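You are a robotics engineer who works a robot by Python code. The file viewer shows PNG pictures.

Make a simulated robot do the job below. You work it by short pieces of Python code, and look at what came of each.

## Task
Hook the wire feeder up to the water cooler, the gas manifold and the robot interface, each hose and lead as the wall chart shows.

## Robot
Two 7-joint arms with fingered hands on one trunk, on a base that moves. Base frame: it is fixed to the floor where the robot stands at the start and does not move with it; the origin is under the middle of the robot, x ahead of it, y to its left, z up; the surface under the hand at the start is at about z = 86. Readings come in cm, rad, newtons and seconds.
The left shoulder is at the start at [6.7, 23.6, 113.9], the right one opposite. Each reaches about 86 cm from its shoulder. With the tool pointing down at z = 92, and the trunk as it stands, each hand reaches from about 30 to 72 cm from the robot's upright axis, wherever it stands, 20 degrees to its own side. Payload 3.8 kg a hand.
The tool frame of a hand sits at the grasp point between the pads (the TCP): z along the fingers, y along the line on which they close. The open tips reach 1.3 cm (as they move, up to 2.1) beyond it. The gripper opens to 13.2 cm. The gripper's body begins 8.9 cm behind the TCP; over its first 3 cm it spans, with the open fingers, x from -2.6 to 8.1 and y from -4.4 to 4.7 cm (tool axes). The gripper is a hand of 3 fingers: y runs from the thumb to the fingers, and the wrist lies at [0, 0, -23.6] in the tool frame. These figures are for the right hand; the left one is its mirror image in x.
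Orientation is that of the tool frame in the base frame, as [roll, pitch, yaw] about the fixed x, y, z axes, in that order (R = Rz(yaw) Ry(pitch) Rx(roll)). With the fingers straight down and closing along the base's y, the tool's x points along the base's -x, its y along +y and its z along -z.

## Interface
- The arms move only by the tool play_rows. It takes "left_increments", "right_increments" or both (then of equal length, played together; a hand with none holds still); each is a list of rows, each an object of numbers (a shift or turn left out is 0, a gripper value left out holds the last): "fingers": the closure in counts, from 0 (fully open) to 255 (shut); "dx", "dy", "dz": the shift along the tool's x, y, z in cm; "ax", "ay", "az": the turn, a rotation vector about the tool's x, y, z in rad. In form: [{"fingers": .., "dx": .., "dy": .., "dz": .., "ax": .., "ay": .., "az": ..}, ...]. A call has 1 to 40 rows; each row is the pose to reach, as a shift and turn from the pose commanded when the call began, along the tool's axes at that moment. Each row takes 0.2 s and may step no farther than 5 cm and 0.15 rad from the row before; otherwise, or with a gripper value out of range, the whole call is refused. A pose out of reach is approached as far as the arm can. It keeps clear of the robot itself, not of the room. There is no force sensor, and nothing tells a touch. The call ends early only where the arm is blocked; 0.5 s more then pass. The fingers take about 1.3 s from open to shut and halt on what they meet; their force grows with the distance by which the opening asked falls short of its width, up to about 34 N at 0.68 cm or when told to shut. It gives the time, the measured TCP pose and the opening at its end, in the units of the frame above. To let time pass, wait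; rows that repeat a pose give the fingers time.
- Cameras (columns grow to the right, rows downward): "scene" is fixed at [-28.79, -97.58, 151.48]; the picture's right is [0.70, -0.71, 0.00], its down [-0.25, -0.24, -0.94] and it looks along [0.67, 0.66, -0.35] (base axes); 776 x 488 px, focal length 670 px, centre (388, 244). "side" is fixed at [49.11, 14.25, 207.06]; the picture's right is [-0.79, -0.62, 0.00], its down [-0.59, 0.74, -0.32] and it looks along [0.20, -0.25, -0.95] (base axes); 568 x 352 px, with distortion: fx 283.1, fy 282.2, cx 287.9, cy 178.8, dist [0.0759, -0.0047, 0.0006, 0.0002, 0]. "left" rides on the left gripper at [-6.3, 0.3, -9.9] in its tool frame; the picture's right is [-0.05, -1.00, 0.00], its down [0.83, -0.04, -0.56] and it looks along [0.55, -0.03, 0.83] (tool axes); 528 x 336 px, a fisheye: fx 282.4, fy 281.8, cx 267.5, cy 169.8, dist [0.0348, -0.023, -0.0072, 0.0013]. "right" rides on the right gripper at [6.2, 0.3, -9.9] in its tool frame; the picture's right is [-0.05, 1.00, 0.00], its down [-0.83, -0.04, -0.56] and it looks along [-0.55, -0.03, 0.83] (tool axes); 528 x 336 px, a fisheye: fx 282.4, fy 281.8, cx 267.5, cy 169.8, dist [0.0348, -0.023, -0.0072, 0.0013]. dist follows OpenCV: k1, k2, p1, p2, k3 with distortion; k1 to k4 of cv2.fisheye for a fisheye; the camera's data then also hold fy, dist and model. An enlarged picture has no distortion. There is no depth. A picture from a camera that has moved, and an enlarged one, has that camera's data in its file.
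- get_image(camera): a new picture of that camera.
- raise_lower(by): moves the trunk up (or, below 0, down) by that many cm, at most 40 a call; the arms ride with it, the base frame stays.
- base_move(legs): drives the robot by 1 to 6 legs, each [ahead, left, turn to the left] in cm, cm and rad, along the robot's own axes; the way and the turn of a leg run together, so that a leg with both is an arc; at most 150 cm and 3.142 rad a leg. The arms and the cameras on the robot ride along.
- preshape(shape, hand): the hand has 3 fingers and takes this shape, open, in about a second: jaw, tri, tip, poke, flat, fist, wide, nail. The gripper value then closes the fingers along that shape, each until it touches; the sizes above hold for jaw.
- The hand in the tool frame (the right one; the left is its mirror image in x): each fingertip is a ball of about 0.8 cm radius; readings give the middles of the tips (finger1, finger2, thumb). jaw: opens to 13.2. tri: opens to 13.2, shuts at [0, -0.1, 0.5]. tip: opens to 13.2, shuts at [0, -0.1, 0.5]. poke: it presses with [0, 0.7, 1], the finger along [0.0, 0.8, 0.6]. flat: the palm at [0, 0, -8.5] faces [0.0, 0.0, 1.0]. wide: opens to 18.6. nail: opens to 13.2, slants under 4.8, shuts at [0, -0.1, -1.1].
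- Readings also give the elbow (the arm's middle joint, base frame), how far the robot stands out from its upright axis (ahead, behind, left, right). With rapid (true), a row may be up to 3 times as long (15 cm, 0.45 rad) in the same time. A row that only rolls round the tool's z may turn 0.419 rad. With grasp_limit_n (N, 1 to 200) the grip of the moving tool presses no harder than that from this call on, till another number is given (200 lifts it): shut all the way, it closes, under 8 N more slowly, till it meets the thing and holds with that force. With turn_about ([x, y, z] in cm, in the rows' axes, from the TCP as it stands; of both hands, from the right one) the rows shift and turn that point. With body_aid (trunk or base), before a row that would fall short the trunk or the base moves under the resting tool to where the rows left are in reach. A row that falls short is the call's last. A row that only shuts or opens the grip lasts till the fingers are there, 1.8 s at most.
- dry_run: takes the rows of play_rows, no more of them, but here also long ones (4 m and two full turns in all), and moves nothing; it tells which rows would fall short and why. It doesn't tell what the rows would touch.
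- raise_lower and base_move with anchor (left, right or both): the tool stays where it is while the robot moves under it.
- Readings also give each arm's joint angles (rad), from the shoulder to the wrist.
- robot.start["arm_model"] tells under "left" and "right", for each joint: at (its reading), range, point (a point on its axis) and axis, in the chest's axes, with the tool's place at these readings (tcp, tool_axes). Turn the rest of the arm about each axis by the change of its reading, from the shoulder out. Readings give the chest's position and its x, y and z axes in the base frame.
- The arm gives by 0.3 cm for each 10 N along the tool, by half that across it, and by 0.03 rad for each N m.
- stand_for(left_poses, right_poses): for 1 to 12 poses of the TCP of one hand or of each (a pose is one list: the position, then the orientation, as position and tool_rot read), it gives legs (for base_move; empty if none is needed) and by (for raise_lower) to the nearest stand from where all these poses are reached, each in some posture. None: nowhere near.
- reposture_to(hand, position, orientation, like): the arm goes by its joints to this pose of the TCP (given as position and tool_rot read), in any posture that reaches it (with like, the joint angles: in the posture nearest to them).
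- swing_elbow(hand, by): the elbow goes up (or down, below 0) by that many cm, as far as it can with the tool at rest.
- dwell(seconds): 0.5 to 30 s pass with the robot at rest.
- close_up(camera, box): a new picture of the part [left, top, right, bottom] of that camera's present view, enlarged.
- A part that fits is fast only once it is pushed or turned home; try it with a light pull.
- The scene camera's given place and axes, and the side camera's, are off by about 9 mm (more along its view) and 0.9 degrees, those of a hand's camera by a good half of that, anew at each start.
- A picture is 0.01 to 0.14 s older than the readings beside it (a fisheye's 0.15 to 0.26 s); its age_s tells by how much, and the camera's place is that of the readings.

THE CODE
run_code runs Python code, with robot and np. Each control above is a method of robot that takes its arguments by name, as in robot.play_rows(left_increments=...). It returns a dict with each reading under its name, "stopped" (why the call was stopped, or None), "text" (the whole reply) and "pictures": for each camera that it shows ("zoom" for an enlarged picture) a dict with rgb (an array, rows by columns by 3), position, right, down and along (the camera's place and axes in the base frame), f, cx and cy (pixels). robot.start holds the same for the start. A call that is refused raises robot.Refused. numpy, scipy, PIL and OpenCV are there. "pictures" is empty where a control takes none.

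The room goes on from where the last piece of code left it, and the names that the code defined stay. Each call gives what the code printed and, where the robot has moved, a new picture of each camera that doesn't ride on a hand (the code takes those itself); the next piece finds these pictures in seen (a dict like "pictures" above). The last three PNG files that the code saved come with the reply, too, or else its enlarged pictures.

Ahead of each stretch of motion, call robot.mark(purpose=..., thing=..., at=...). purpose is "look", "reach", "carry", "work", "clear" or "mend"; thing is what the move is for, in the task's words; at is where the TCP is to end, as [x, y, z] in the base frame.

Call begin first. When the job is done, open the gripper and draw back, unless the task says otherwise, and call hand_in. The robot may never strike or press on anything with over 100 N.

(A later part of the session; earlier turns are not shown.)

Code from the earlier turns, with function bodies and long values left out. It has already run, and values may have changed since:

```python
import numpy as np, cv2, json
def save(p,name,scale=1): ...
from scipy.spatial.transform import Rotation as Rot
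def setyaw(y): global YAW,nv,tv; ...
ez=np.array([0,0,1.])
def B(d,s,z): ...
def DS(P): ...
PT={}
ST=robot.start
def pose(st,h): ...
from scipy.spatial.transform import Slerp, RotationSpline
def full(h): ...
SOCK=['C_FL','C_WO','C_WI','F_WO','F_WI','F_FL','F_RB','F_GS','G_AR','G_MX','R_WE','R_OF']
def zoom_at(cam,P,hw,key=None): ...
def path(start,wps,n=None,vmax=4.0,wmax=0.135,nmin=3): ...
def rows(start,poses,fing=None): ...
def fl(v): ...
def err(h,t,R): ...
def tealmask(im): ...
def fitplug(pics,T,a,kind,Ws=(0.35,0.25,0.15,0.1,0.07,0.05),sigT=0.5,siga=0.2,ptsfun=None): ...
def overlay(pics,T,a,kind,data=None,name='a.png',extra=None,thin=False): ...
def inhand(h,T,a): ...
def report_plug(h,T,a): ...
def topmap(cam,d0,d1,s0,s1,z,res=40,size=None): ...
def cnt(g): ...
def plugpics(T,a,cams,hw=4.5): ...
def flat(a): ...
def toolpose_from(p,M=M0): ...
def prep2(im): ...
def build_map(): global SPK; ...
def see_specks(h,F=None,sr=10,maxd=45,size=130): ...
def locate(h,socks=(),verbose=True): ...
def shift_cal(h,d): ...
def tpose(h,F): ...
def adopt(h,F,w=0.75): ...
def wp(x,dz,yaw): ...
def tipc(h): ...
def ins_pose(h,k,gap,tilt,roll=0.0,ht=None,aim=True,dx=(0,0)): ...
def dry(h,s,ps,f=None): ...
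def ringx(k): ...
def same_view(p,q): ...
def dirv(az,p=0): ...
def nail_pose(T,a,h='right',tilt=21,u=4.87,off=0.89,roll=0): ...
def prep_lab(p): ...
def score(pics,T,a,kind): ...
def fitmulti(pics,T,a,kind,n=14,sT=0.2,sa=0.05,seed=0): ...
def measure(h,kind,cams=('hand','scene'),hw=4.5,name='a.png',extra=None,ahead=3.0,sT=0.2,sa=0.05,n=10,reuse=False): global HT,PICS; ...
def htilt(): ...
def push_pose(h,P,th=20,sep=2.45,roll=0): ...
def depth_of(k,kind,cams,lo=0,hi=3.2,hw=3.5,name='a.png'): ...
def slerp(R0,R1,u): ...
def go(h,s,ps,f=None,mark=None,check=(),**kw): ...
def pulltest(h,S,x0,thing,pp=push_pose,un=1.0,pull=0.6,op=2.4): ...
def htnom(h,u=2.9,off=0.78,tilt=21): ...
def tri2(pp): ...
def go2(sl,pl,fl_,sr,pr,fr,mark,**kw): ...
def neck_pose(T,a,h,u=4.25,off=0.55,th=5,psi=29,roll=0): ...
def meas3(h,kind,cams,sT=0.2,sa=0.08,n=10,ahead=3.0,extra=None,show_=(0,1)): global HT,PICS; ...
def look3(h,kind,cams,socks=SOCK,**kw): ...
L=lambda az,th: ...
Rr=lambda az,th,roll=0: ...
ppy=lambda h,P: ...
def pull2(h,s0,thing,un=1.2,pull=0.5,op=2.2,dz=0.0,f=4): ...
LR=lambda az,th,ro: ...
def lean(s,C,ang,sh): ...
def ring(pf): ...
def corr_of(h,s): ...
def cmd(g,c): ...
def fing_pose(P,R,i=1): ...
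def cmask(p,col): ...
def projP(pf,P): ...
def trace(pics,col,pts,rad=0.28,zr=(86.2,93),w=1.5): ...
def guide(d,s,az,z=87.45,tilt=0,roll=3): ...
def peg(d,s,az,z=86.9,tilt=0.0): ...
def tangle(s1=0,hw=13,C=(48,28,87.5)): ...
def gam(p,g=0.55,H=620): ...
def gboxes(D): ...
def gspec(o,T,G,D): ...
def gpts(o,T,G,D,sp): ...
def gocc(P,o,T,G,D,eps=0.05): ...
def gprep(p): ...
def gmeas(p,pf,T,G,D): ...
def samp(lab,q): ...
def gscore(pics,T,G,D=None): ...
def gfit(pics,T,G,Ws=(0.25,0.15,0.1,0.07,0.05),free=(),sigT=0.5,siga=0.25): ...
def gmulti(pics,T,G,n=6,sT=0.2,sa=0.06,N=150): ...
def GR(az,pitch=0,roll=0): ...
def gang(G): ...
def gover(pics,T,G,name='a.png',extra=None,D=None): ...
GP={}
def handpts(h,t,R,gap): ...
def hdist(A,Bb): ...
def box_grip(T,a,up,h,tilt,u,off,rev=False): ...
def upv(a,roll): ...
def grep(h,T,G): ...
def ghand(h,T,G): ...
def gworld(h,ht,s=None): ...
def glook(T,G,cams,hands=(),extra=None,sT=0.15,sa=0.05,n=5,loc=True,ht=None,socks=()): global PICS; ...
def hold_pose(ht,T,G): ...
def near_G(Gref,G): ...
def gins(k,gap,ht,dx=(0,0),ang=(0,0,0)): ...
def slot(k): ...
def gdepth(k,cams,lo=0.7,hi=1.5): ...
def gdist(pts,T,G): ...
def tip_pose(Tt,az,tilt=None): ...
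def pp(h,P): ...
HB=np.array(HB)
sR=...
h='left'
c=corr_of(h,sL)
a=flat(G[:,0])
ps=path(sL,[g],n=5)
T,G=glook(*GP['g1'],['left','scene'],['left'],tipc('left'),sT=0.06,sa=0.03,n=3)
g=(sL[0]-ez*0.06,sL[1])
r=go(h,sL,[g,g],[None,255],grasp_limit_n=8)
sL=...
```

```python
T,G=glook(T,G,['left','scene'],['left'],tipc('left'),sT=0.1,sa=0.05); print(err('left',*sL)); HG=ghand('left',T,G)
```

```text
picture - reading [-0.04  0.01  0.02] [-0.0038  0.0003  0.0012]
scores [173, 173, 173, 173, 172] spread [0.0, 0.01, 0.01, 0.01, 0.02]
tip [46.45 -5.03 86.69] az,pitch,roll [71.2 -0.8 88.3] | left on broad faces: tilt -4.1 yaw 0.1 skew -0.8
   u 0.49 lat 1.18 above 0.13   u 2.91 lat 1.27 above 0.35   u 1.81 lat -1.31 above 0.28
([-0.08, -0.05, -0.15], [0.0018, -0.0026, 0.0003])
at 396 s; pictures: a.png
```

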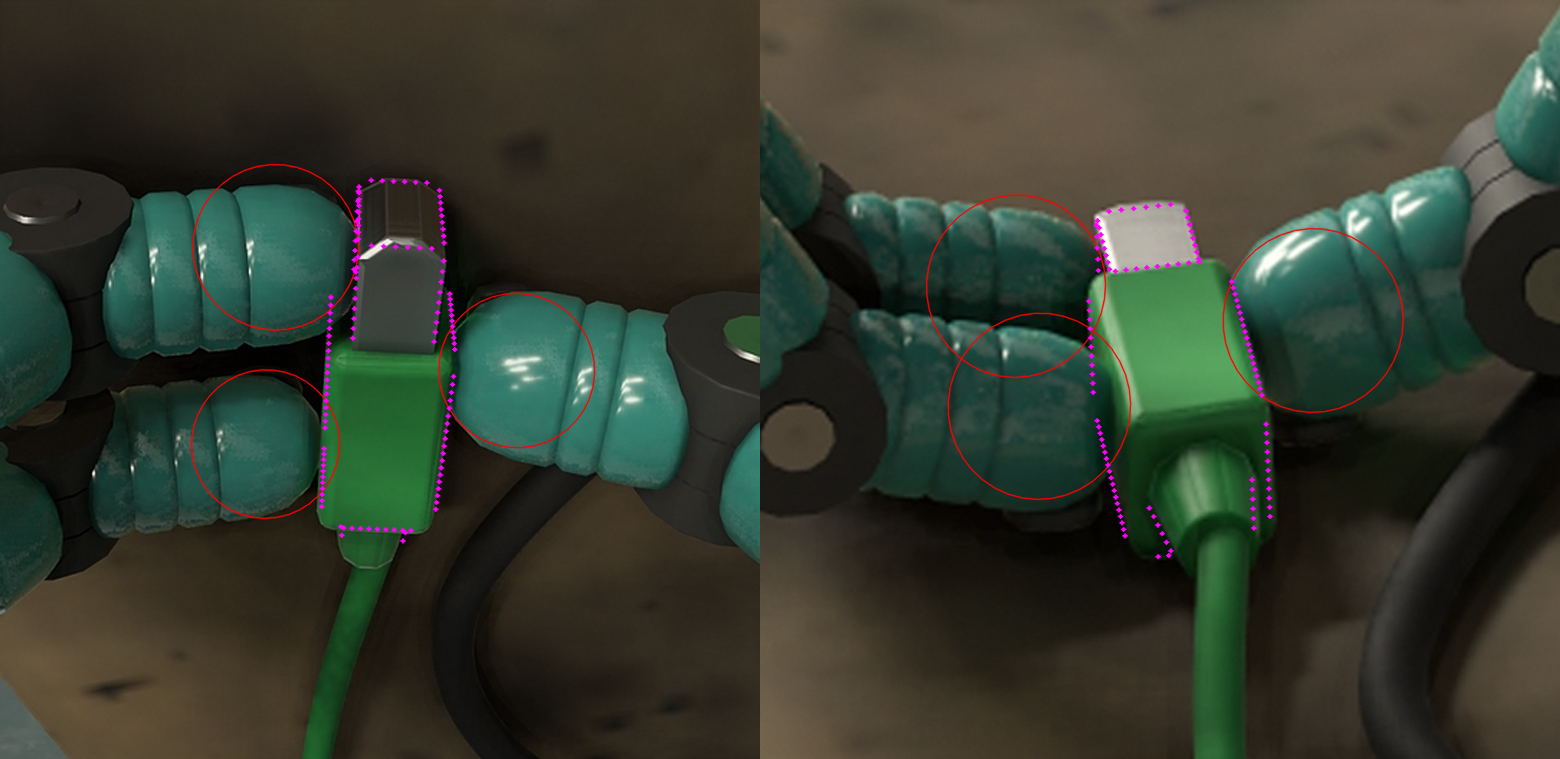

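```python
r0=gang(G)[2]
Tho=B(53.5,3.5,95.3); Gho=GR(22,0,r0-45); gl=hold_pose(HG,Tho,Gho)
mid=hold_pose(HG,B(48.3,-0.5,93),GR(58,0,r0-14))
pl=path(sL,[(sL[0]+ez*2.2,sL[1]),mid,gl],vmax=3,wmax=0.11)+[gl]*2
gr=box_grip(Tho,Gho[:,0],upv(Gho[:,0],45),'right',17.5,3.5,0.08); gpre=(gr[0]-gr[1][:,2]*3.5,gr[1])
pr=[sR]*(len(pl)-12)+path(sR,[gpre],n=10)+[gpre]*2
print(len(pl),[float(hdist(handpts('left',*x,0.9),handpts('right',*y,2.3))[0]) for x,y in zip(pl,pr)])
HBp=np.array([B(*p) for p in np.vstack([[64,-3.4,91],[60,-3.8,91.1],HB])])
print(min(hdist(handpts('right',*y,2.3),(HBp,np.full(len(HBp),0.4)))[0] for y in pr+[gr]), [round(float((handpts(hh,*p,2.3)[0]@nv+handpts(hh,*p,2.3)[1]).max()),1) for hh,p in (('left',gl),('right',gpre))])
go2(sL,pl,[255]*len(pl),sR,pr,[cnt(2.2)]*len(pr),None)
```

```text
18 [7.4, 7.02, 6.99, 8.08, 9.36, 10.2, 10.36, 9.67, 8.2, 6.54, 4.87, 3.2, 1.47, 0.11, -0.15, -0.09, -0.09, -0.09]
2.57 [57.9, 54.2]
ok 18
at 396 s; pictures: scene, side
```

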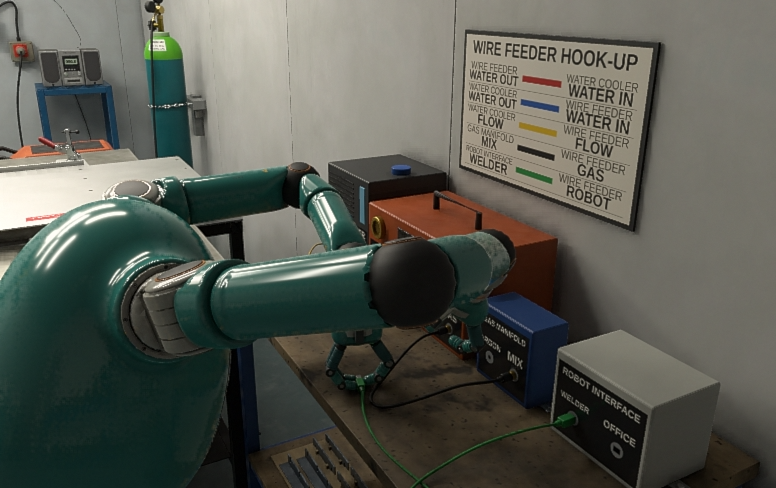

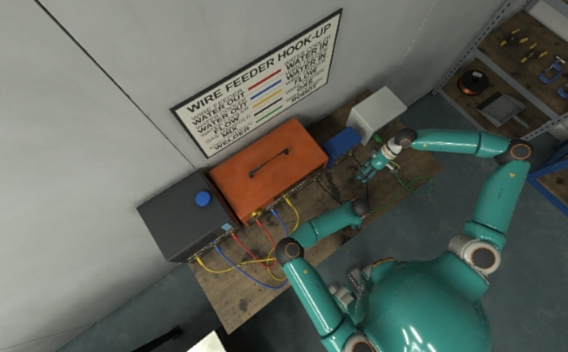

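```python
Lp=handpts('left',*gl,0.85); a_=Gho[:,0]
for tl,u,off in ((17.5,3.5,0.08),(20,3.55,-0.08)):
    gr=box_grip(Tho,a_,upv(a_,45),'right',tl,u,off)
    for bk in (0,0.5,1.0):
        print(tl,bk,[hdist(Lp,handpts('right',gr[0]-gr[1][:,2]*z-a_*bk*min(1,z/1.3),gr[1],2.2)) for z in (5,3.5,2.5,1.3,0.6,0)])
```

```text
17.5 0 [(np.float64(0.48), 55, 26), (np.float64(-0.1), 51, 21), (np.float64(-0.12), 50, 21), (np.float64(-0.13), 57, 31), (np.float64(-0.21), 58, 33), (np.float64(-0.24), 58, 34)]
17.5 0.5 [(np.float64(0.96), 55, 26), (np.float64(0.4), 51, 21), (np.float64(0.32), 50, 21), (np.float64(0.33), 57, 31), (np.float64(0.02), 58, 33), (np.float64(-0.24), 58, 34)]
17.5 1.0 [(np.float64(1.44), 55, 26), (np.float64(0.9), 51, 21), (np.float64(0.77), 50, 21), (np.float64(0.81), 57, 31), (np.float64(0.25), 58, 33), (np.float64(-0.24), 58, 34)]
20 0 [(np.float64(0.71), 55, 26), (np.float64(0.12), 51, 21), (np.float64(0.08), 50, 21), (np.float64(0.12), 58, 32), (np.float64(0.04), 58, 33), (np.float64(0.01), 58, 34)]
20 0.5 [(np.float64(1.19), 55, 26), (np.float64(0.62), 51, 21), (np.float64(0.52), 50, 21), (np.float64(0.58), 57, 31), (np.float64(0.26), 58, 33), (np.float64(0.01), 58, 34)]
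20 1.0 [(np.float64(1.68), 55, 26), (np.float64(1.12), 51, 21), (np.float64(0.97), 50, 21), (np.float64(1.03), 47, 21), (np.float64(0.49), 58, 33), (np.float64(0.01), 58, 34)]
at 396 s; pictures: none, as the robot has not moved
```

```python
gr=box_grip(Tho,a_,upv(a_,45),'right',19,3.55,0.0); gpre=(gr[0]-gr[1][:,2]*3.5-a_*0.7,gr[1])
pl=pl+[gl]
pr=[sR]*(len(pl)-12)+path(sR,[gpre],n=10)+[gpre]*2
print([float(hdist(handpts('left',*x,0.9),handpts('right',*y,2.3))[0]) for x,y in zip(pl,pr)])
r=go2(sL,pl,[255]*len(pl),sR,pr,[cnt(2.2)]*len(pr),('carry','green lead: second plug, a quarter turn by hand-over',gl[0]),grasp_limit_n=12)
if r: sL=gl; sR=gpre
```

```text
[7.4, 7.02, 6.99, 8.08, 9.36, 10.2, 10.83, 11.08, 10.39, 8.86, 7.21, 5.54, 3.79, 2.09, 0.95, 0.74, 0.75, 0.75, 0.75]
t=399.9 left stopped: None DS [51.97  2.38 94.46] gap 0.65 q [ 1.76  1.21 -1.46  2.23 -1.76  0.55  0.3 ] elbow [ 40.  47. 117.] tips [[-1.28, 0.99, -1.11], [1.15, 1.07, -1.16], [-0.07, -1.3, -1.24]]
([-0.01, 0.03, -0.08], [-0.0028, 0.0019, 0.0035])
t=399.9 right stopped: None DS [49.33  0.29 96.87] gap 2.15 q [ 2.18  1.26 -1.94  2.21 -0.89  0.32  2.15] elbow [ 38. -42. 126.] tips [[1.22, 1.91, -1.08], [-1.14, 1.9, -1.12], [0.02, -1.95, -1.16]]
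([-0.1, 0.1, -0.02], [-0.0023, -0.0031, 0.0017])
at 400 s; pictures: scene, side
```

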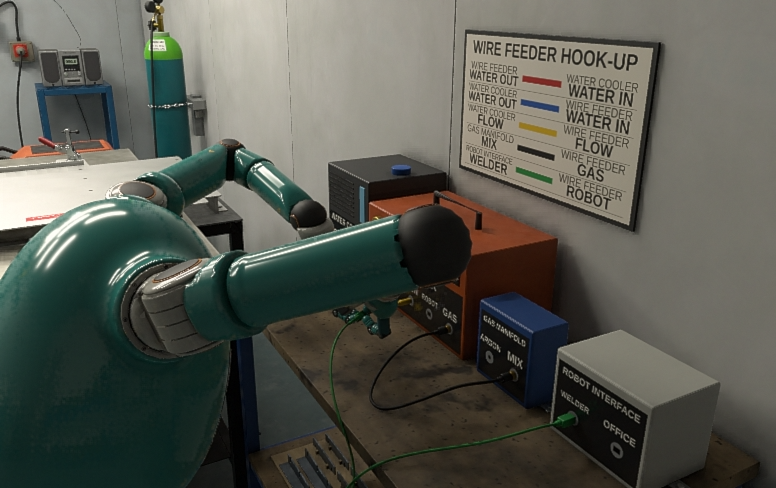

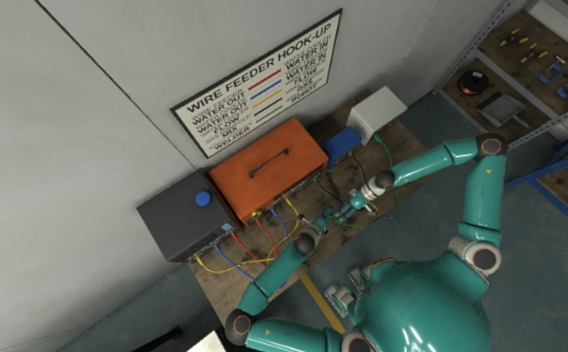

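```python
T,G=glook(None,None,['left','right','side'],['left','right'],tipc('right'),ht=('left',HG),sT=0.2,sa=0.08); HG=ghand('left',T,G)
print(err('left',*sL),err('right',*sR))
```

```text
picture - reading [ 0.04  0.01 -0.07] [ 0.0006  0.0012 -0.0012]
picture - reading [ 0.02 -0.06  0.05] [-0.0012 -0.0006 -0.0016]
scores [147, 146, 146, 144, 142] spread [0.0, 0.01, 0.03, 0.02, 0.02]
tip [53.39  3.68 95.15] az,pitch,roll [25.1  0.2 42.4] | left on broad faces: tilt -6.4 yaw 1.8 skew -1.8
   u 0.38 lat 1.07 above 0.02   u 2.79 lat 1.23 above 0.34   u 1.64 lat -1.18 above 0.29
tip [53.39  3.68 95.15] az,pitch,roll [25.1  0.2 42.4] | right on narrow faces: tilt 21.0 yaw 2.2 skew -1.6
   u 6.57 lat 2.19 above 2.84   u 4.38 lat 2.08 above 3.73   u 5.63 lat -1.72 above 3.29
([0.02, 0.04, -0.14], [-0.0028, 0.0019, 0.0035]) ([-0.09, 0.06, 0.02], [-0.0023, -0.0031, 0.0017])
at 400 s; pictures: a.png
```

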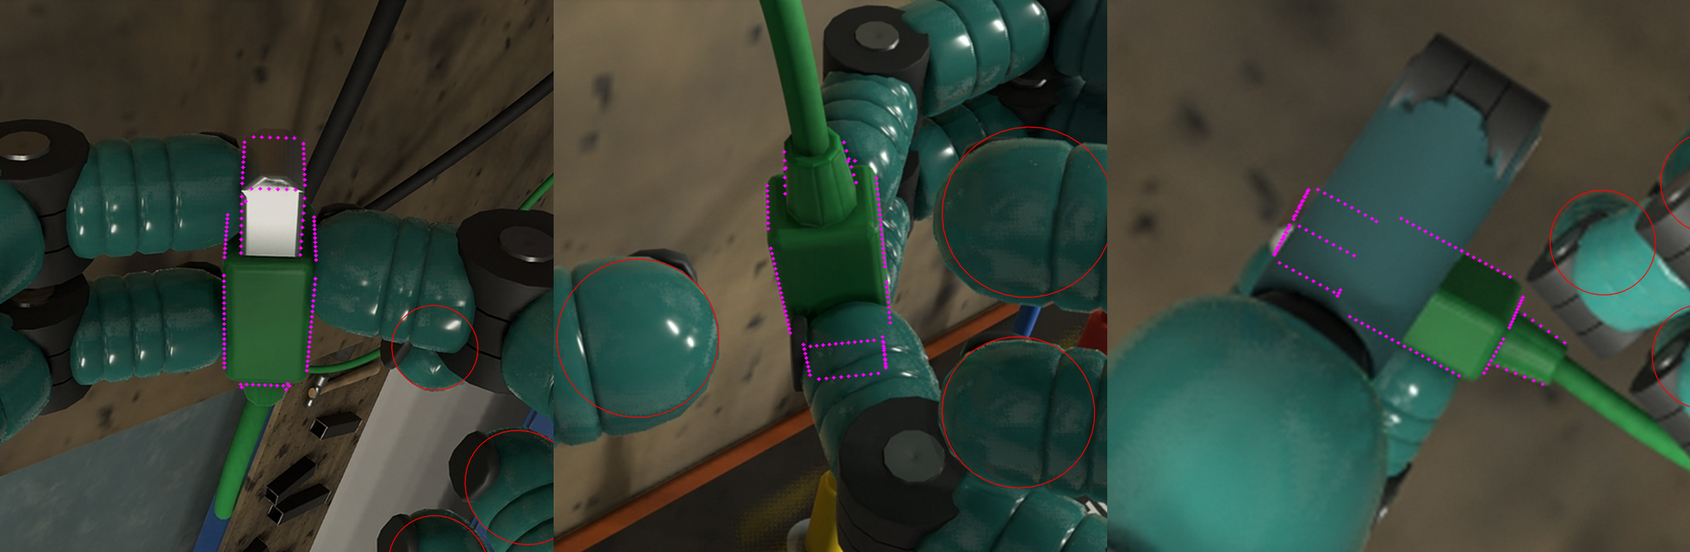

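```python
h='right'; c=corr_of(h,sR); a=G[:,0]; upR=G[:,2]*np.sign(G[:,2]@ez)
gt=box_grip(T,a,upR,h,19.5,3.52,-0.02); g=cmd(gt,c)
ps=path(sR,[(g[0]-g[1][:,2]*1.3-a*0.35,g[1]),g],n=6)+[g]
Lp=handpts('left',*pose(ST,'left'),0.7); print([float(hdist(Lp,handpts('right',x[0]-c[0],x[1],2.1))[0]) for x in ps])
r=go(h,sR,ps,mark=('reach','green lead: take the plug from the left hand'))
if r: sR=g
```

```text
[0.75, 0.59, 0.56, 0.45, 0.24, 0.16, 0.16]
t=401.4 right stopped: None DS [50.16  3.14 94.22] gap 2.15 q [ 2.17  1.11 -1.97  2.13 -0.92  0.27  2.16] elbow [ 41. -39. 126.] tips [[1.22, 1.91, -1.08], [-1.14, 1.9, -1.12], [0.02, -1.95, -1.16]]
([-0.16, 0.14, -0.1], [0.0005, 0.0005, 0.0026])
at 401 s; pictures: scene, side
```

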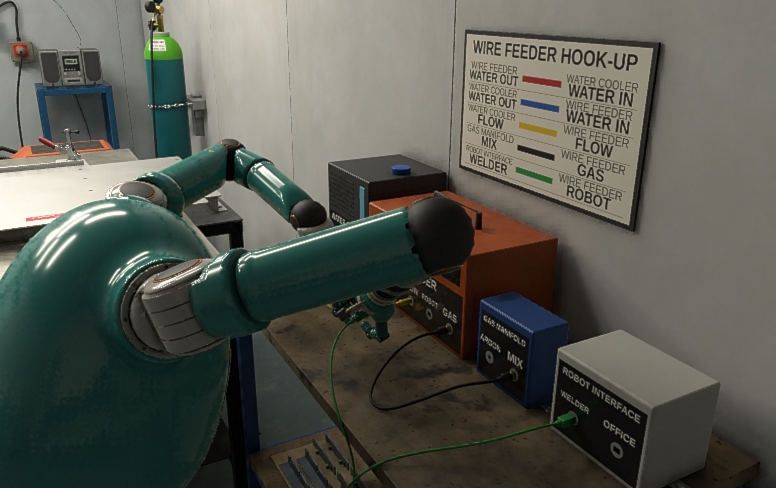

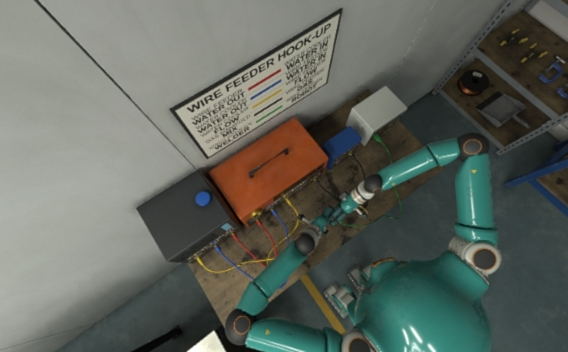

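```python
T,G=glook(None,None,['left','right','side'],['left','right'],tipc('right'),ht=('left',HG),sT=0.1,sa=0.04); HG=ghand('left',T,G)
print(err('left',*sL),err('right',*sR))
```

```text
picture - reading [ 0.05  0.01 -0.07] [ 0.0011  0.0015 -0.0008]
picture - reading [-0.04 -0.1   0.18] [-0.0012 -0.0024 -0.0014]
scores [114, 113, 113, 113, 111] spread [0.0, 0.0, 0.06, 0.0, 0.01]
tip [53.37  3.67 95.15] az,pitch,roll [25.2 -0.1 41.9] | left on broad faces: tilt -6.3 yaw 2.1 skew -2.3
   u 0.36 lat 1.07 above 0.02   u 2.76 lat 1.24 above 0.34   u 1.63 lat -1.18 above 0.29
tip [53.37  3.67 95.15] az,pitch,roll [25.2 -0.1 41.9] | right on narrow faces: tilt 19.7 yaw -0.1 skew -0.8
   u 4.70 lat 1.98 above -0.54   u 2.49 lat 1.98 above 0.29   u 3.59 lat -1.88 above -0.06
([0.02, 0.03, -0.14], [-0.0028, 0.0019, 0.0035]) ([-0.19, 0.06, 0.04], [0.0005, 0.0005, 0.0026])
at 401 s; pictures: a.png
```

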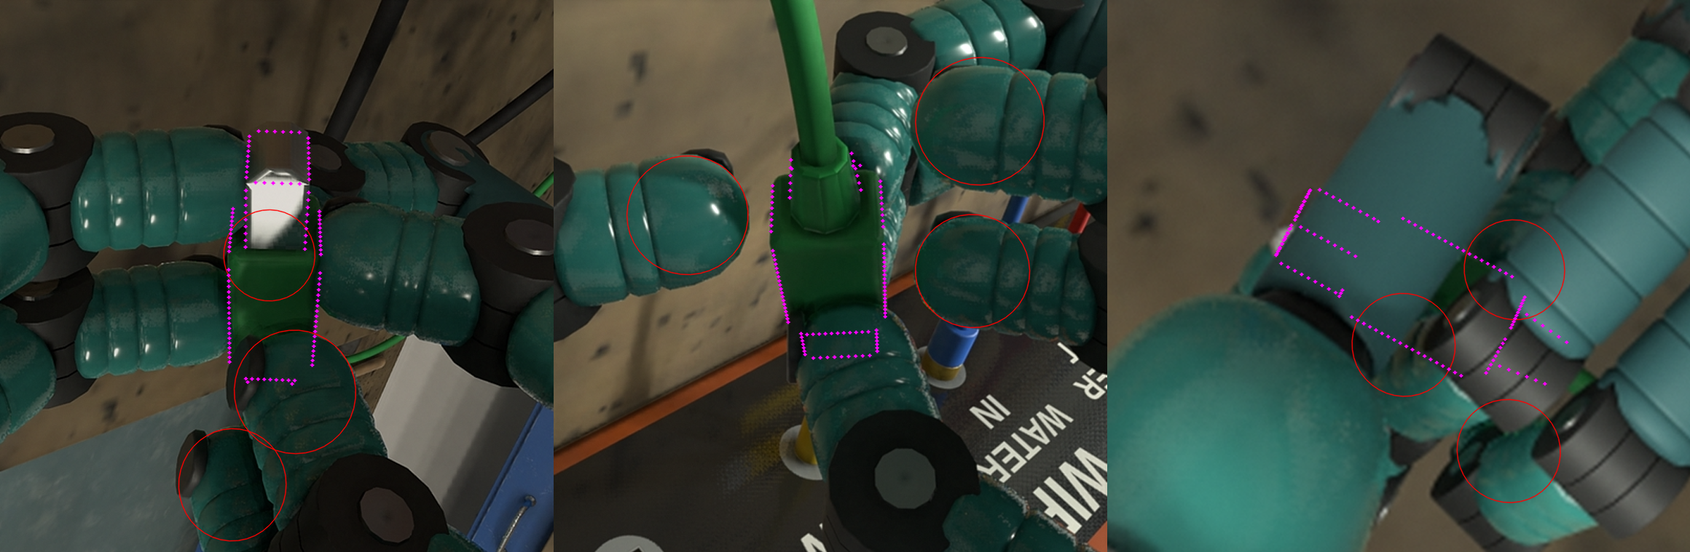

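```python
h='right'; c=corr_of(h,sR); a=G[:,0]; upR=G[:,2]*np.sign(G[:,2]@ez); latR=np.cross(upR,a)
gt=box_grip(T,a,upR,h,17.8,3.5,0.08); gt=(gt[0]+latR*0.05,gt[1]); g=cmd(gt,c)
Lp=handpts('left',*pose(ST,'left'),0.7); print(hdist(Lp,handpts('right',*gt,2.1)),hdist(Lp,handpts('right',*gt,1.1)),DS(g[0]-sR[0]).round(2))
r=go(h,sR,path(sR,[g],n=2)+[g,g],[None,None,None,255],grasp_limit_n=10)
if r: sR=g
```

```text
(np.float64(0.05), 59, 34) (np.float64(-0.01), 58, 34) [ 0.07 -0.06  0.08]
t=403.2 right stopped: None DS [50.31  3.03 94.29] gap 1.02 q [ 2.16  1.11 -1.93  2.1  -0.9   0.34  2.13] elbow [ 41. -38. 125.] tips [[1.18, 0.82, -0.99], [-1.18, 1.42, -1.12], [-0.03, -1.74, -1.2]]
([-0.08, 0.1, -0.11], [-0.0029, -0.0027, 0.0041])
at 403 s; pictures: scene, side
```

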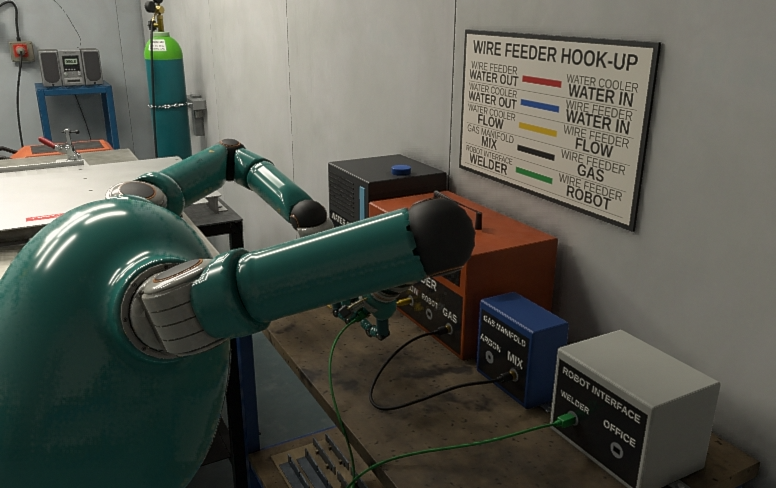

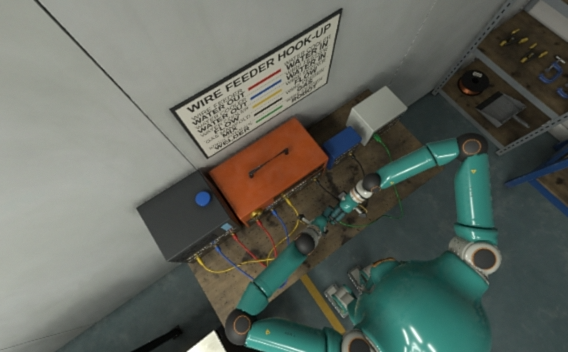

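```python
T,G=glook(None,None,['left','right'],['left','right'],tipc('right'),ht=('left',HG),sT=0.1,sa=0.04)
print(err('left',*sL),err('right',*sR))
```

```text
picture - reading [ 0.02  0.01 -0.06] [ 0.0008  0.0016 -0.0009]
picture - reading [-0.07 -0.01  0.15] [-0.0005 -0.0031  0.0002]
scores [74, 74, 73, 73, 73] spread [0.0, 0.01, 0.03, 0.03, 0.03]
tip [53.5   3.79 95.18] az,pitch,roll [27.   1.3 43.1] | left on broad faces: tilt -8.5 yaw 2.4 skew -1.1
   u 0.62 lat 0.91 above -0.04   u 3.01 lat 1.30 above 0.19   u 1.78 lat -1.19 above 0.28
tip [53.5   3.79 95.18] az,pitch,roll [27.   1.3 43.1] | right on narrow faces: tilt 18.0 yaw 2.1 skew 2.2
   u 4.64 lat 1.00 above -0.46   u 2.42 lat 1.51 above 0.40   u 3.65 lat -1.60 above 0.08
([0.04, 0.02, -0.15], [-0.0028, 0.0019, 0.0035]) ([-0.14, 0.09, 0.01], [-0.0029, -0.0027, 0.0041])
at 403 s; pictures: a.png
```

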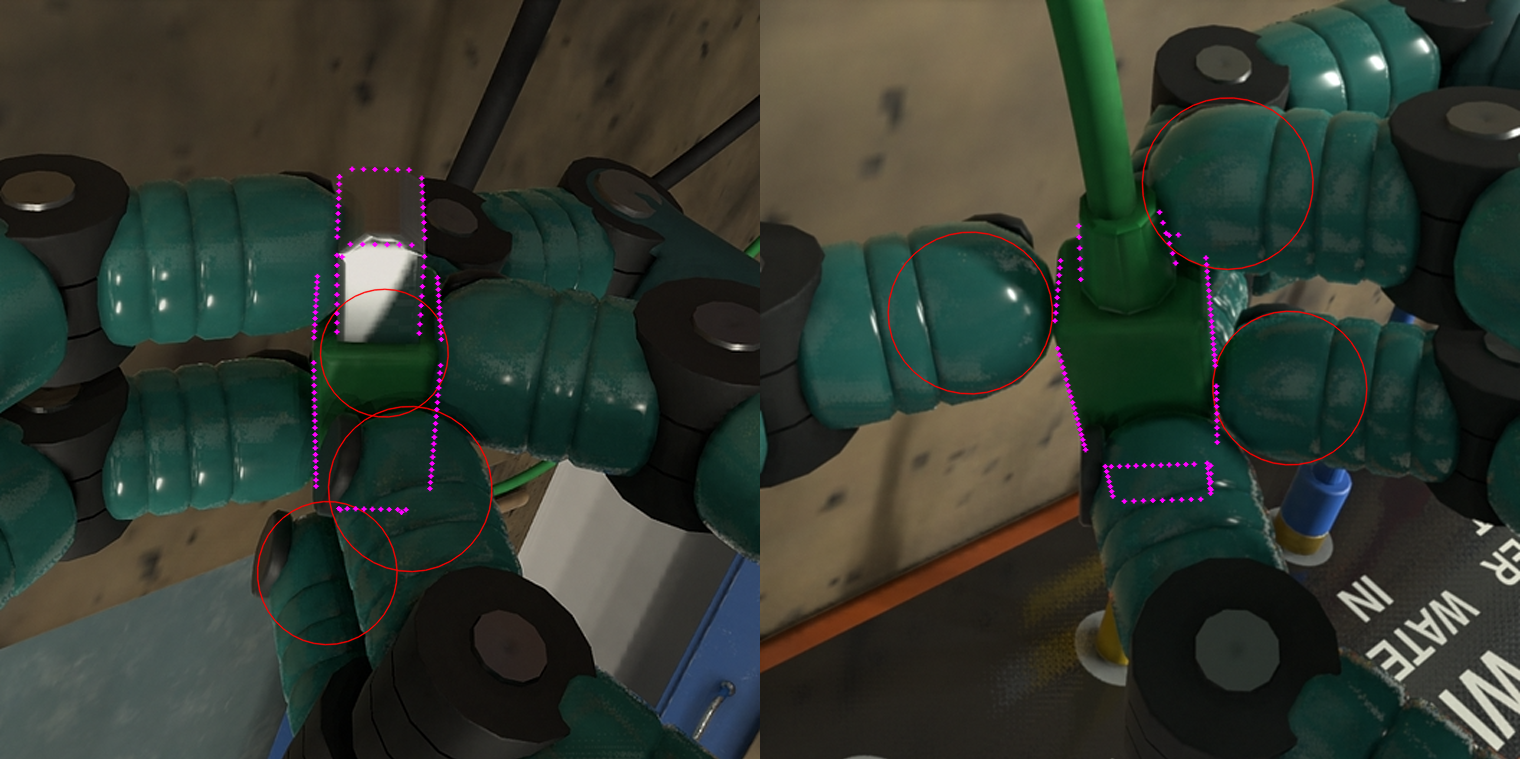

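```python
HG=ghand('right',T,G); a=G[:,0]; zl=sL[1][:,2]
l1=(sL[0]+a*3.4-zl*0.5,sL[1]); l2=(sL[0]+a*4.0-zl*6,sL[1])
pl=[sL,sL]+path(sL,[l1,l2],n=7)
Rp=handpts('right',*pose(ST,'right'),1.1); c=corr_of('left',sL); print([float(hdist(handpts('left',x[0]-c[0],x[1],1.5),Rp)[0]) for x in pl])
for x in (sL,l1,l2):
    P,rr=handpts('left',*x,1.5); i=np.argmin(P[:,2]-rr); print(DS(P[i]).round(1),round((P[:,2]-rr).min(),1),round((P@nv+rr).max(),1))
r=go('left',sL,pl,[cnt(1.55)]*len(pl),mark=('clear','green lead: left hand lets go'),grasp_limit_n=25)
if r: sL=l2
```

```text
[0.06, 0.06, 0.63, 1.4, 2.17, 2.69, 3.16, 3.71, 4.0]
[51.8  6.4 93. ] 92.0 57.9
[54.7  8.2 93.4] 92.4 60.8
[54.1 12.3 97.2] 96.3 60.3
t=406.0 left stopped: None DS [54.33  8.34 98.76] gap 1.49 q [ 1.75  1.4  -1.36  2.17 -1.3   0.62 -0.15] elbow [ 35.  50. 119.] tips [[-1.18, 1.62, -1.12], [1.21, 1.61, -1.02], [-0.08, -1.67, -1.21]]
([0.0, 0.03, -0.04], [-0.0025, 0.001, -0.0055])
at 406 s; pictures: scene, side
```

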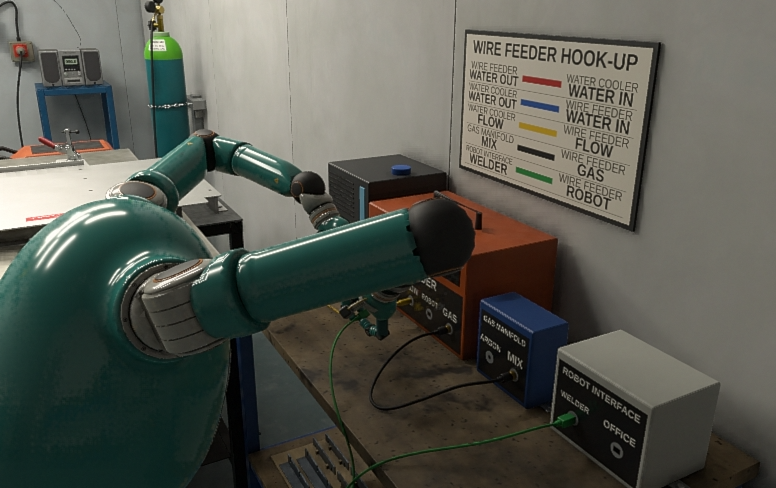

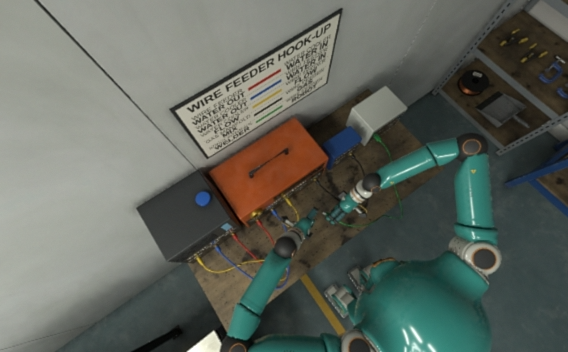

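```python
T,G=glook(None,None,['right','left','side'],['right'],tipc('right'),ht=('right',HG),sT=0.12,sa=0.05); HG=ghand('right',T,G)
save(topmap('side',70,28,14,-50,86.5,res=22),'c.png')
```

```text
picture - reading [-0.08 -0.    0.16] [ 0.0004 -0.0029  0.0007]
scores [203, 203, 202, 202, 200] spread [0.0, 0.07, 0.03, 0.07, 0.05]
tip [53.51  3.68 95.08] az,pitch,roll [25.1  0.1 43.3] | right on narrow faces: tilt 17.6 yaw -0.1 skew 1.7
   u 4.65 lat 0.93 above -0.46   u 2.39 lat 1.41 above 0.34   u 3.61 lat -1.34 above 0.15
at 406 s; pictures: a.png, c.png
```

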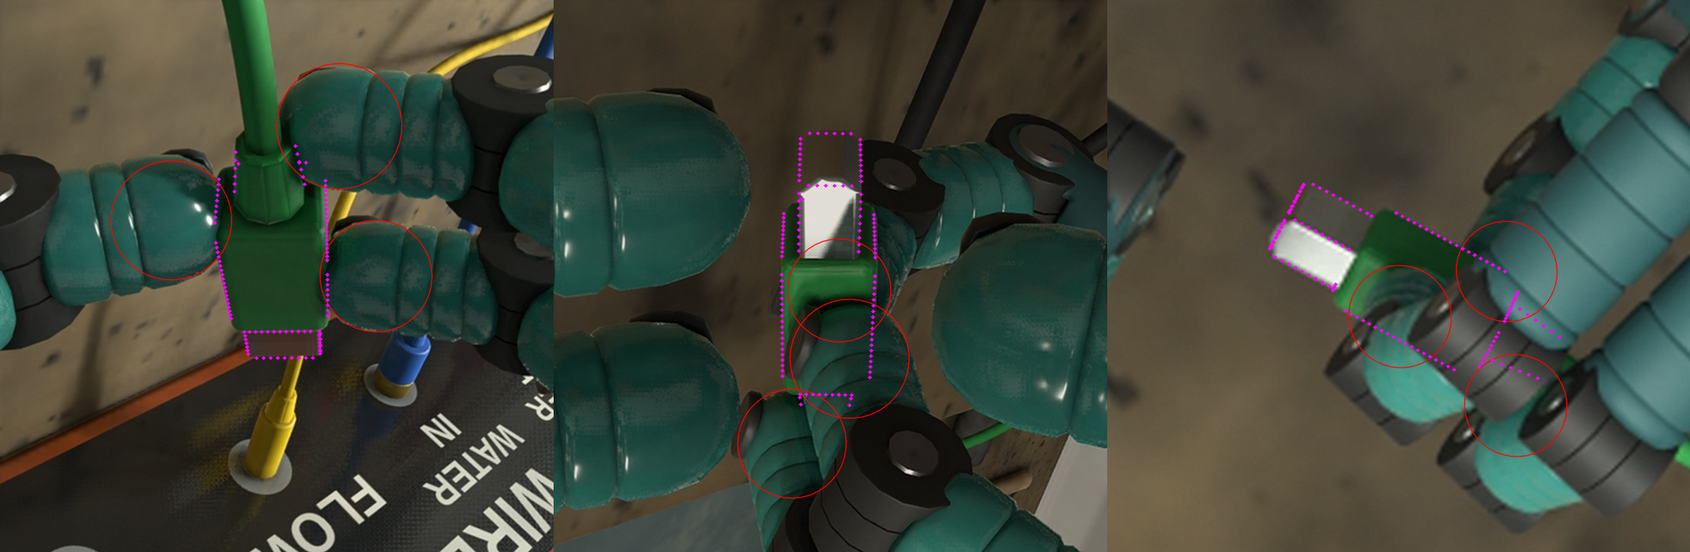

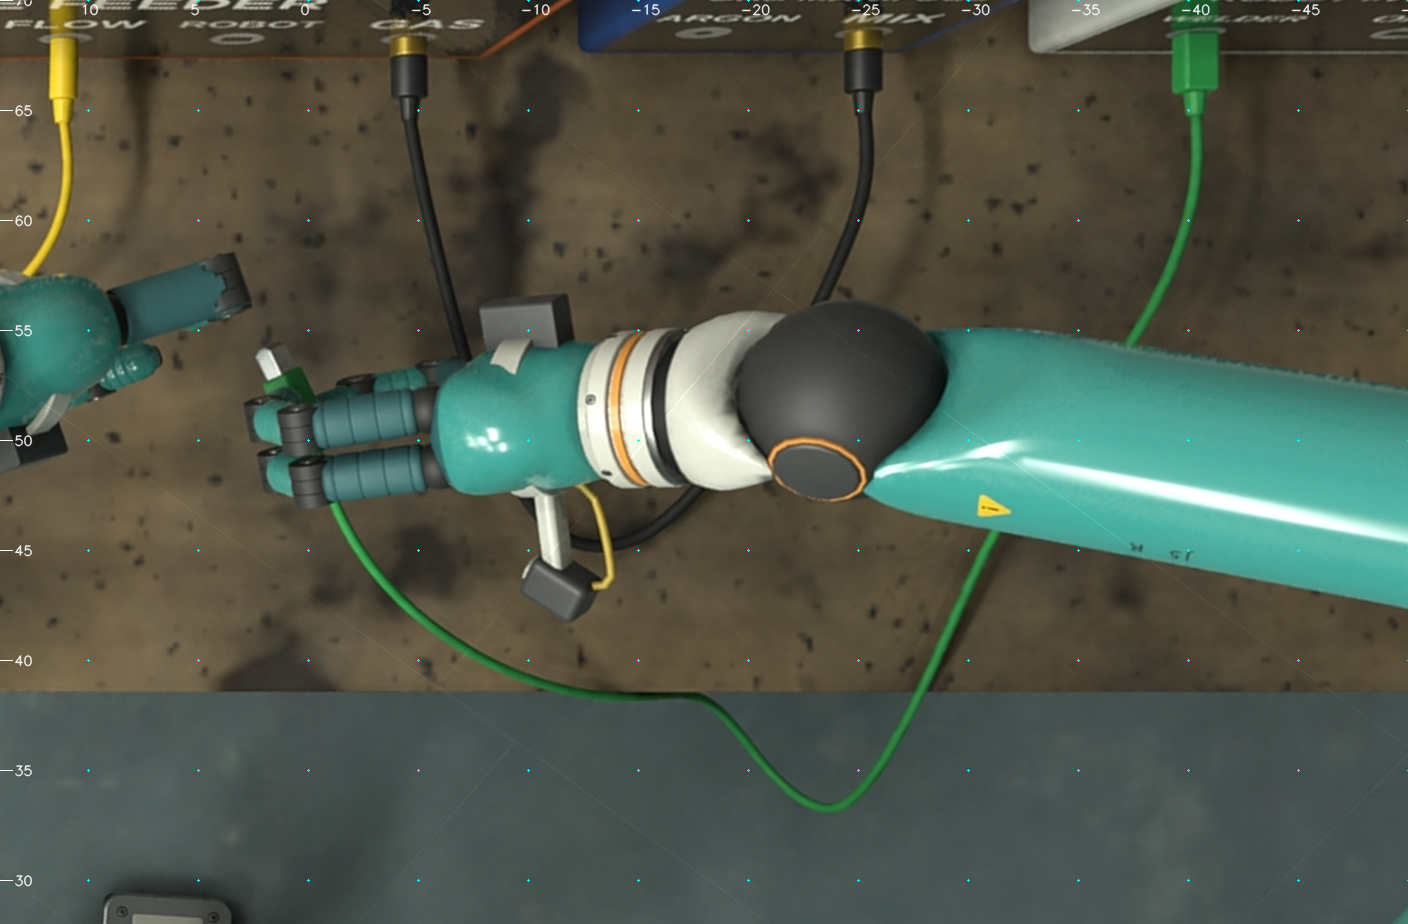

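```python
pre=gins('F_RB',1.1,HG,(0,0.15)); pre=(pre[0]+B(0.1,-0.1,0),pre[1])
w=[hold_pose(HG,B(58,3.9,95),GR(14,0,22)),hold_pose(HG,B(63.3,4.1,92.6),GR(3,0,4)),pre]
pr=[sR]*3+path(sR,w,vmax=2.0,wmax=0.1)+[pre]*2
lv=(B(57.5,26,98.5),LR(-85,9,0)); pl=path(sL,[(B(55.5,17,100),Slerp([0,1],Rot.from_matrix([sL[1],lv[1]]))(0.4).as_matrix()),lv],n=len(pr)-3)+[lv]*3
print(len(pr),[float(hdist(handpts('left',*x,1.5),handpts('right',*y,1.1))[0]) for x,y in zip(pl,pr)])
print([round(float((handpts('left',*p,1.5)[0]@nv+handpts('left',*p,1.5)[1]).max()),1) for p in pl])
YP=np.array([B(d,11.7,91) for d in np.arange(58,67.1,1)]+[B(57,12.5,90.5),B(55,14,90)])
print(min(hdist(handpts('right',*y,1.1),(HBp,np.full(len(HBp),0.8)))[0] for y in pr),min(hdist(handpts('right',*y,1.1),(YP,np.full(len(YP),0.6)))[0] for y in pr))
print(robot.dry_run(right_increments=rows(sR,pr+[gins('F_RB',-2.2,HG)]))['text'][:100])
go2(sL,pl,[None]*len(pl),sR,pr,[None]*len(pr),None)
```

```text
18 [4.27, 5.03, 6.3, 7.9, 9.35, 10.47, 11.23, 11.75, 12.2, 12.65, 13.17, 13.75, 14.19, 14.66, 14.91, 14.97, 14.97, 14.97]
[60.2, 60.1, 59.9, 59.6, 59.4, 59.2, 59.9, 60.7, 61.4, 62.1, 62.7, 63.3, 63.7, 63.9, 64.0, 64.0, 64.0, 64.0]
2.47 1.84
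every row is in reach
right fingertips at the last pose, as now bent (base frame): [[63.7, -13.0, 90
ok 18
at 406 s; pictures: scene, side
```

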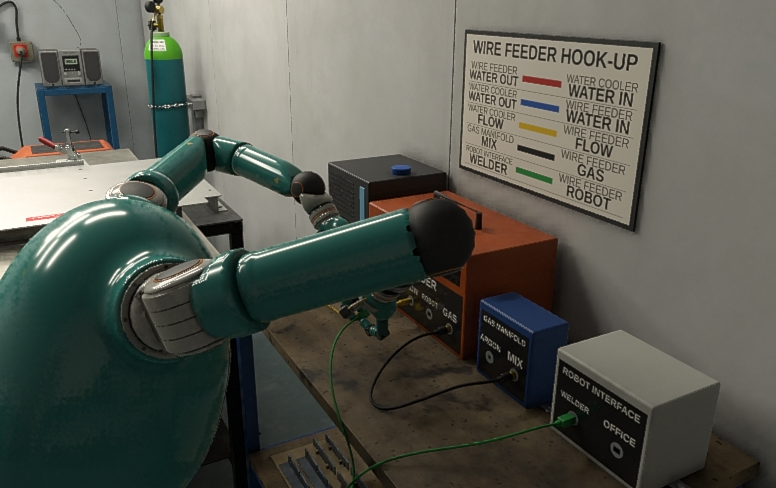

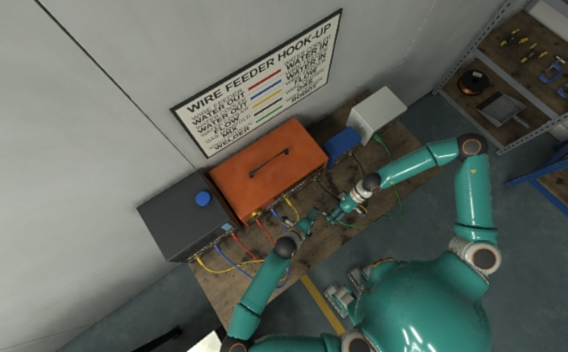

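```python
lv=(B(56.3,26,98.5),LR(-83,9,0)); pl=path(sL,[(B(55,17,100),Slerp([0,1],Rot.from_matrix([sL[1],lv[1]]))(0.4).as_matrix()),lv],n=len(pr)-3)+[lv]*3
r=go2(sL,pl,[None]*len(pl),sR,pr,[None]*len(pr),('carry','green lead: plug to feeder ROBOT',pre[0]))
if r: sL=lv; sR=pre
```

```text
t=409.7 left stopped: None DS [56.4  25.98 98.34] gap 1.49 q [ 2.03  1.44 -1.56  1.88 -1.2   1.33  0.95] elbow [ 34.  50. 124.] tips [[-1.18, 1.62, -1.12], [1.21, 1.61, -1.02], [-0.08, -1.67, -1.21]]
([0.1, -0.02, -0.16], [-0.0031, 0.0012, -0.0045])
t=409.7 right stopped: None DS [63.06  4.3  90.08] gap 0.76 q [ 2.6   0.28 -2.43  1.53 -0.85  0.61  2.77] elbow [ 40. -11. 133.] tips [[1.18, 0.82, -0.99], [-1.26, 1.22, -1.3], [0.01, -1.45, -1.26]]
([-0.04, 0.16, 0.01], [-0.0019, -0.0052, 0.001])
at 410 s; pictures: scene, side
```

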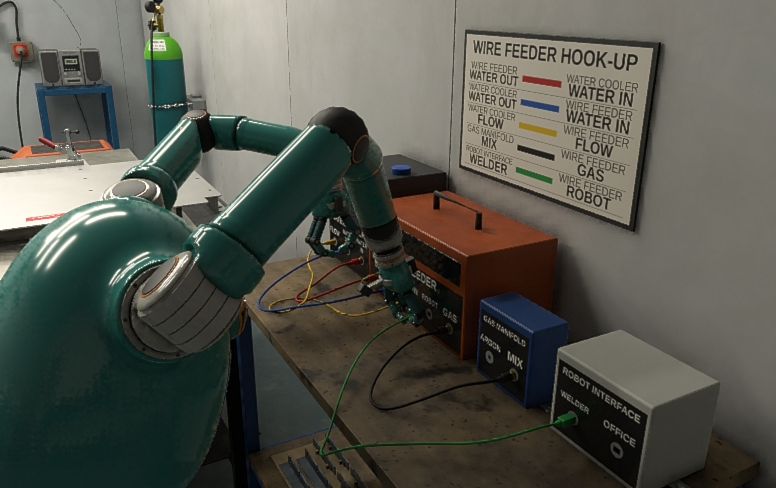

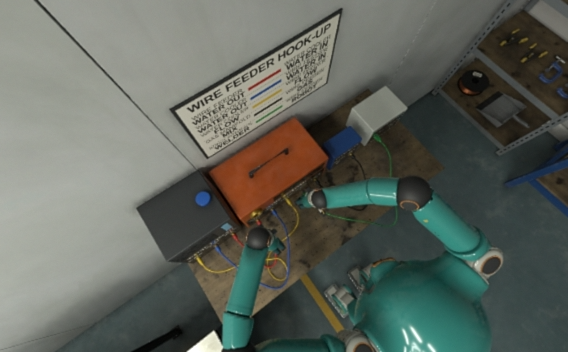

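```python
T,G=glook(None,None,['right','left','scene'],['right'],slot('F_RB'),ht=('right',HG),sT=0.15,sa=0.06,socks=SOCK); HG=ghand('right',T,G)
print('to socket',DS(PT['F_RB']-T).round(2),err('right',*sR))
```

```text
picture - reading [ 0.01 -0.02 -0.04] [0.0013 0.0061 0.0005]
scores [131, 130, 129, 129, 128] spread [0.0, 0.0, 0.01, 0.01, 0.01]
tip [66.29  4.16 91.09] az,pitch,roll [0.2 0.  1.4] | right on narrow faces: tilt 17.9 yaw -0.0 skew 3.2
   u 4.64 lat 0.99 above -0.45   u 2.42 lat 1.39 above 0.59   u 3.61 lat -1.28 above 0.17
to socket [ 1.04 -0.   -0.12] ([-0.03, 0.14, -0.02], [-0.0019, -0.0052, 0.001])
at 410 s; pictures: a.png
```

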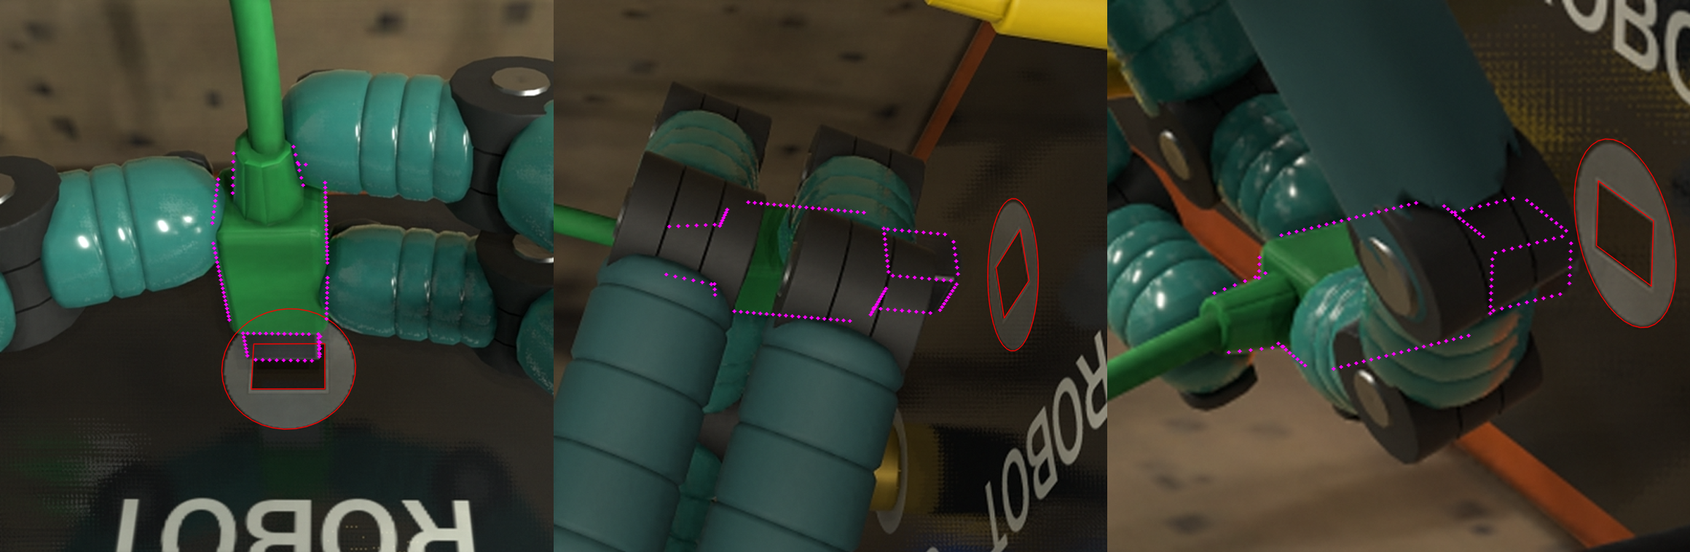

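```python
h='right'; c=corr_of(h,sR)
g=cmd(gins('F_RB',0.17,HG,ang=(0,0,0.4)),c); print(DS(g[0]-sR[0]).round(2))
r=go(h,sR,path(sR,[g],n=3)+[g],mark=('carry','green lead: plug into feeder ROBOT',g[0]+nv*1.45))
if r: sR=g
```

```text
[ 0.87 -0.01 -0.12]
t=410.6 right stopped: None DS [64.05  4.37 89.95] gap 0.76 q [ 2.58  0.27 -2.43  1.49 -0.85  0.64  2.74] elbow [ 41. -11. 132.] tips [[1.18, 0.82, -0.99], [-1.26, 1.22, -1.3], [0.01, -1.45, -1.26]]
([0.08, 0.24, -0.01], [-0.0012, -0.0018, 0.0069])
at 411 s; pictures: scene, side
```

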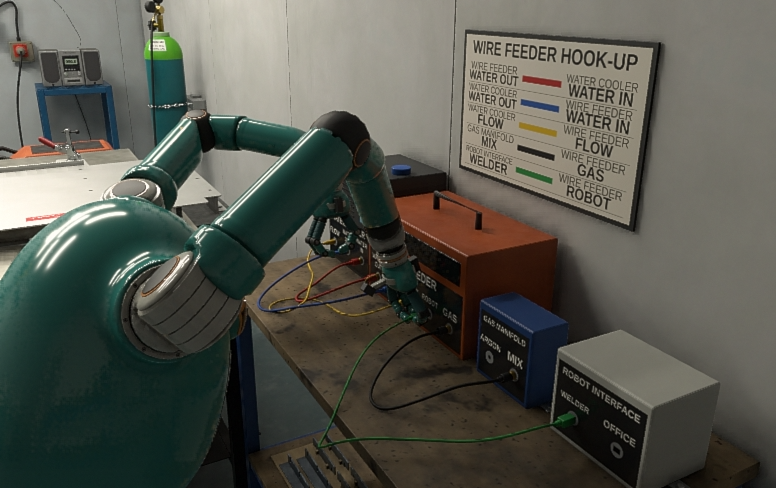

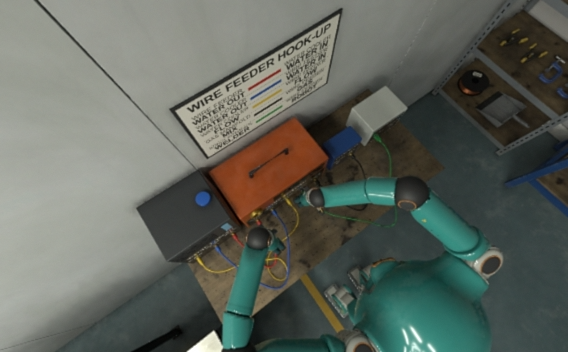

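```python
T,G=glook(None,None,['right','left','scene'],['right'],slot('F_RB'),ht=('right',HG),sT=0.08,sa=0.03,socks=SOCK); HG=ghand('right',T,G)
print('to socket',DS(PT['F_RB']-T).round(2),err('right',*sR))
p1=zoom_at('right',PT['F_RB']-nv*0.3,1.7); p2=zoom_at('left',PT['F_RB']-nv*0.5,2.0)
save(np.hstack([cv2.resize(p['rgb'],(800,800)) for p in (p1,p2)]),'b.png')
```

```text
picture - reading [-0.07 -0.04 -0.03] [-0.0009 -0.0011 -0.0017]
scores [127, 127, 126, 126, 125] spread [0.0, 0.01, 0.01, 0.02, 0.02]
tip [67.21  4.22 91.03] az,pitch,roll [0.2 1.3 0.7] | right on narrow faces: tilt 16.4 yaw -0.2 skew 3.4
   u 4.65 lat 0.99 above -0.40   u 2.40 lat 1.40 above 0.58   u 3.60 lat -1.27 above 0.19
to socket [ 0.12 -0.06 -0.05] ([0.02, 0.21, -0.03], [-0.0012, -0.0018, 0.0069])
at 411 s; pictures: a.png, b.png
```

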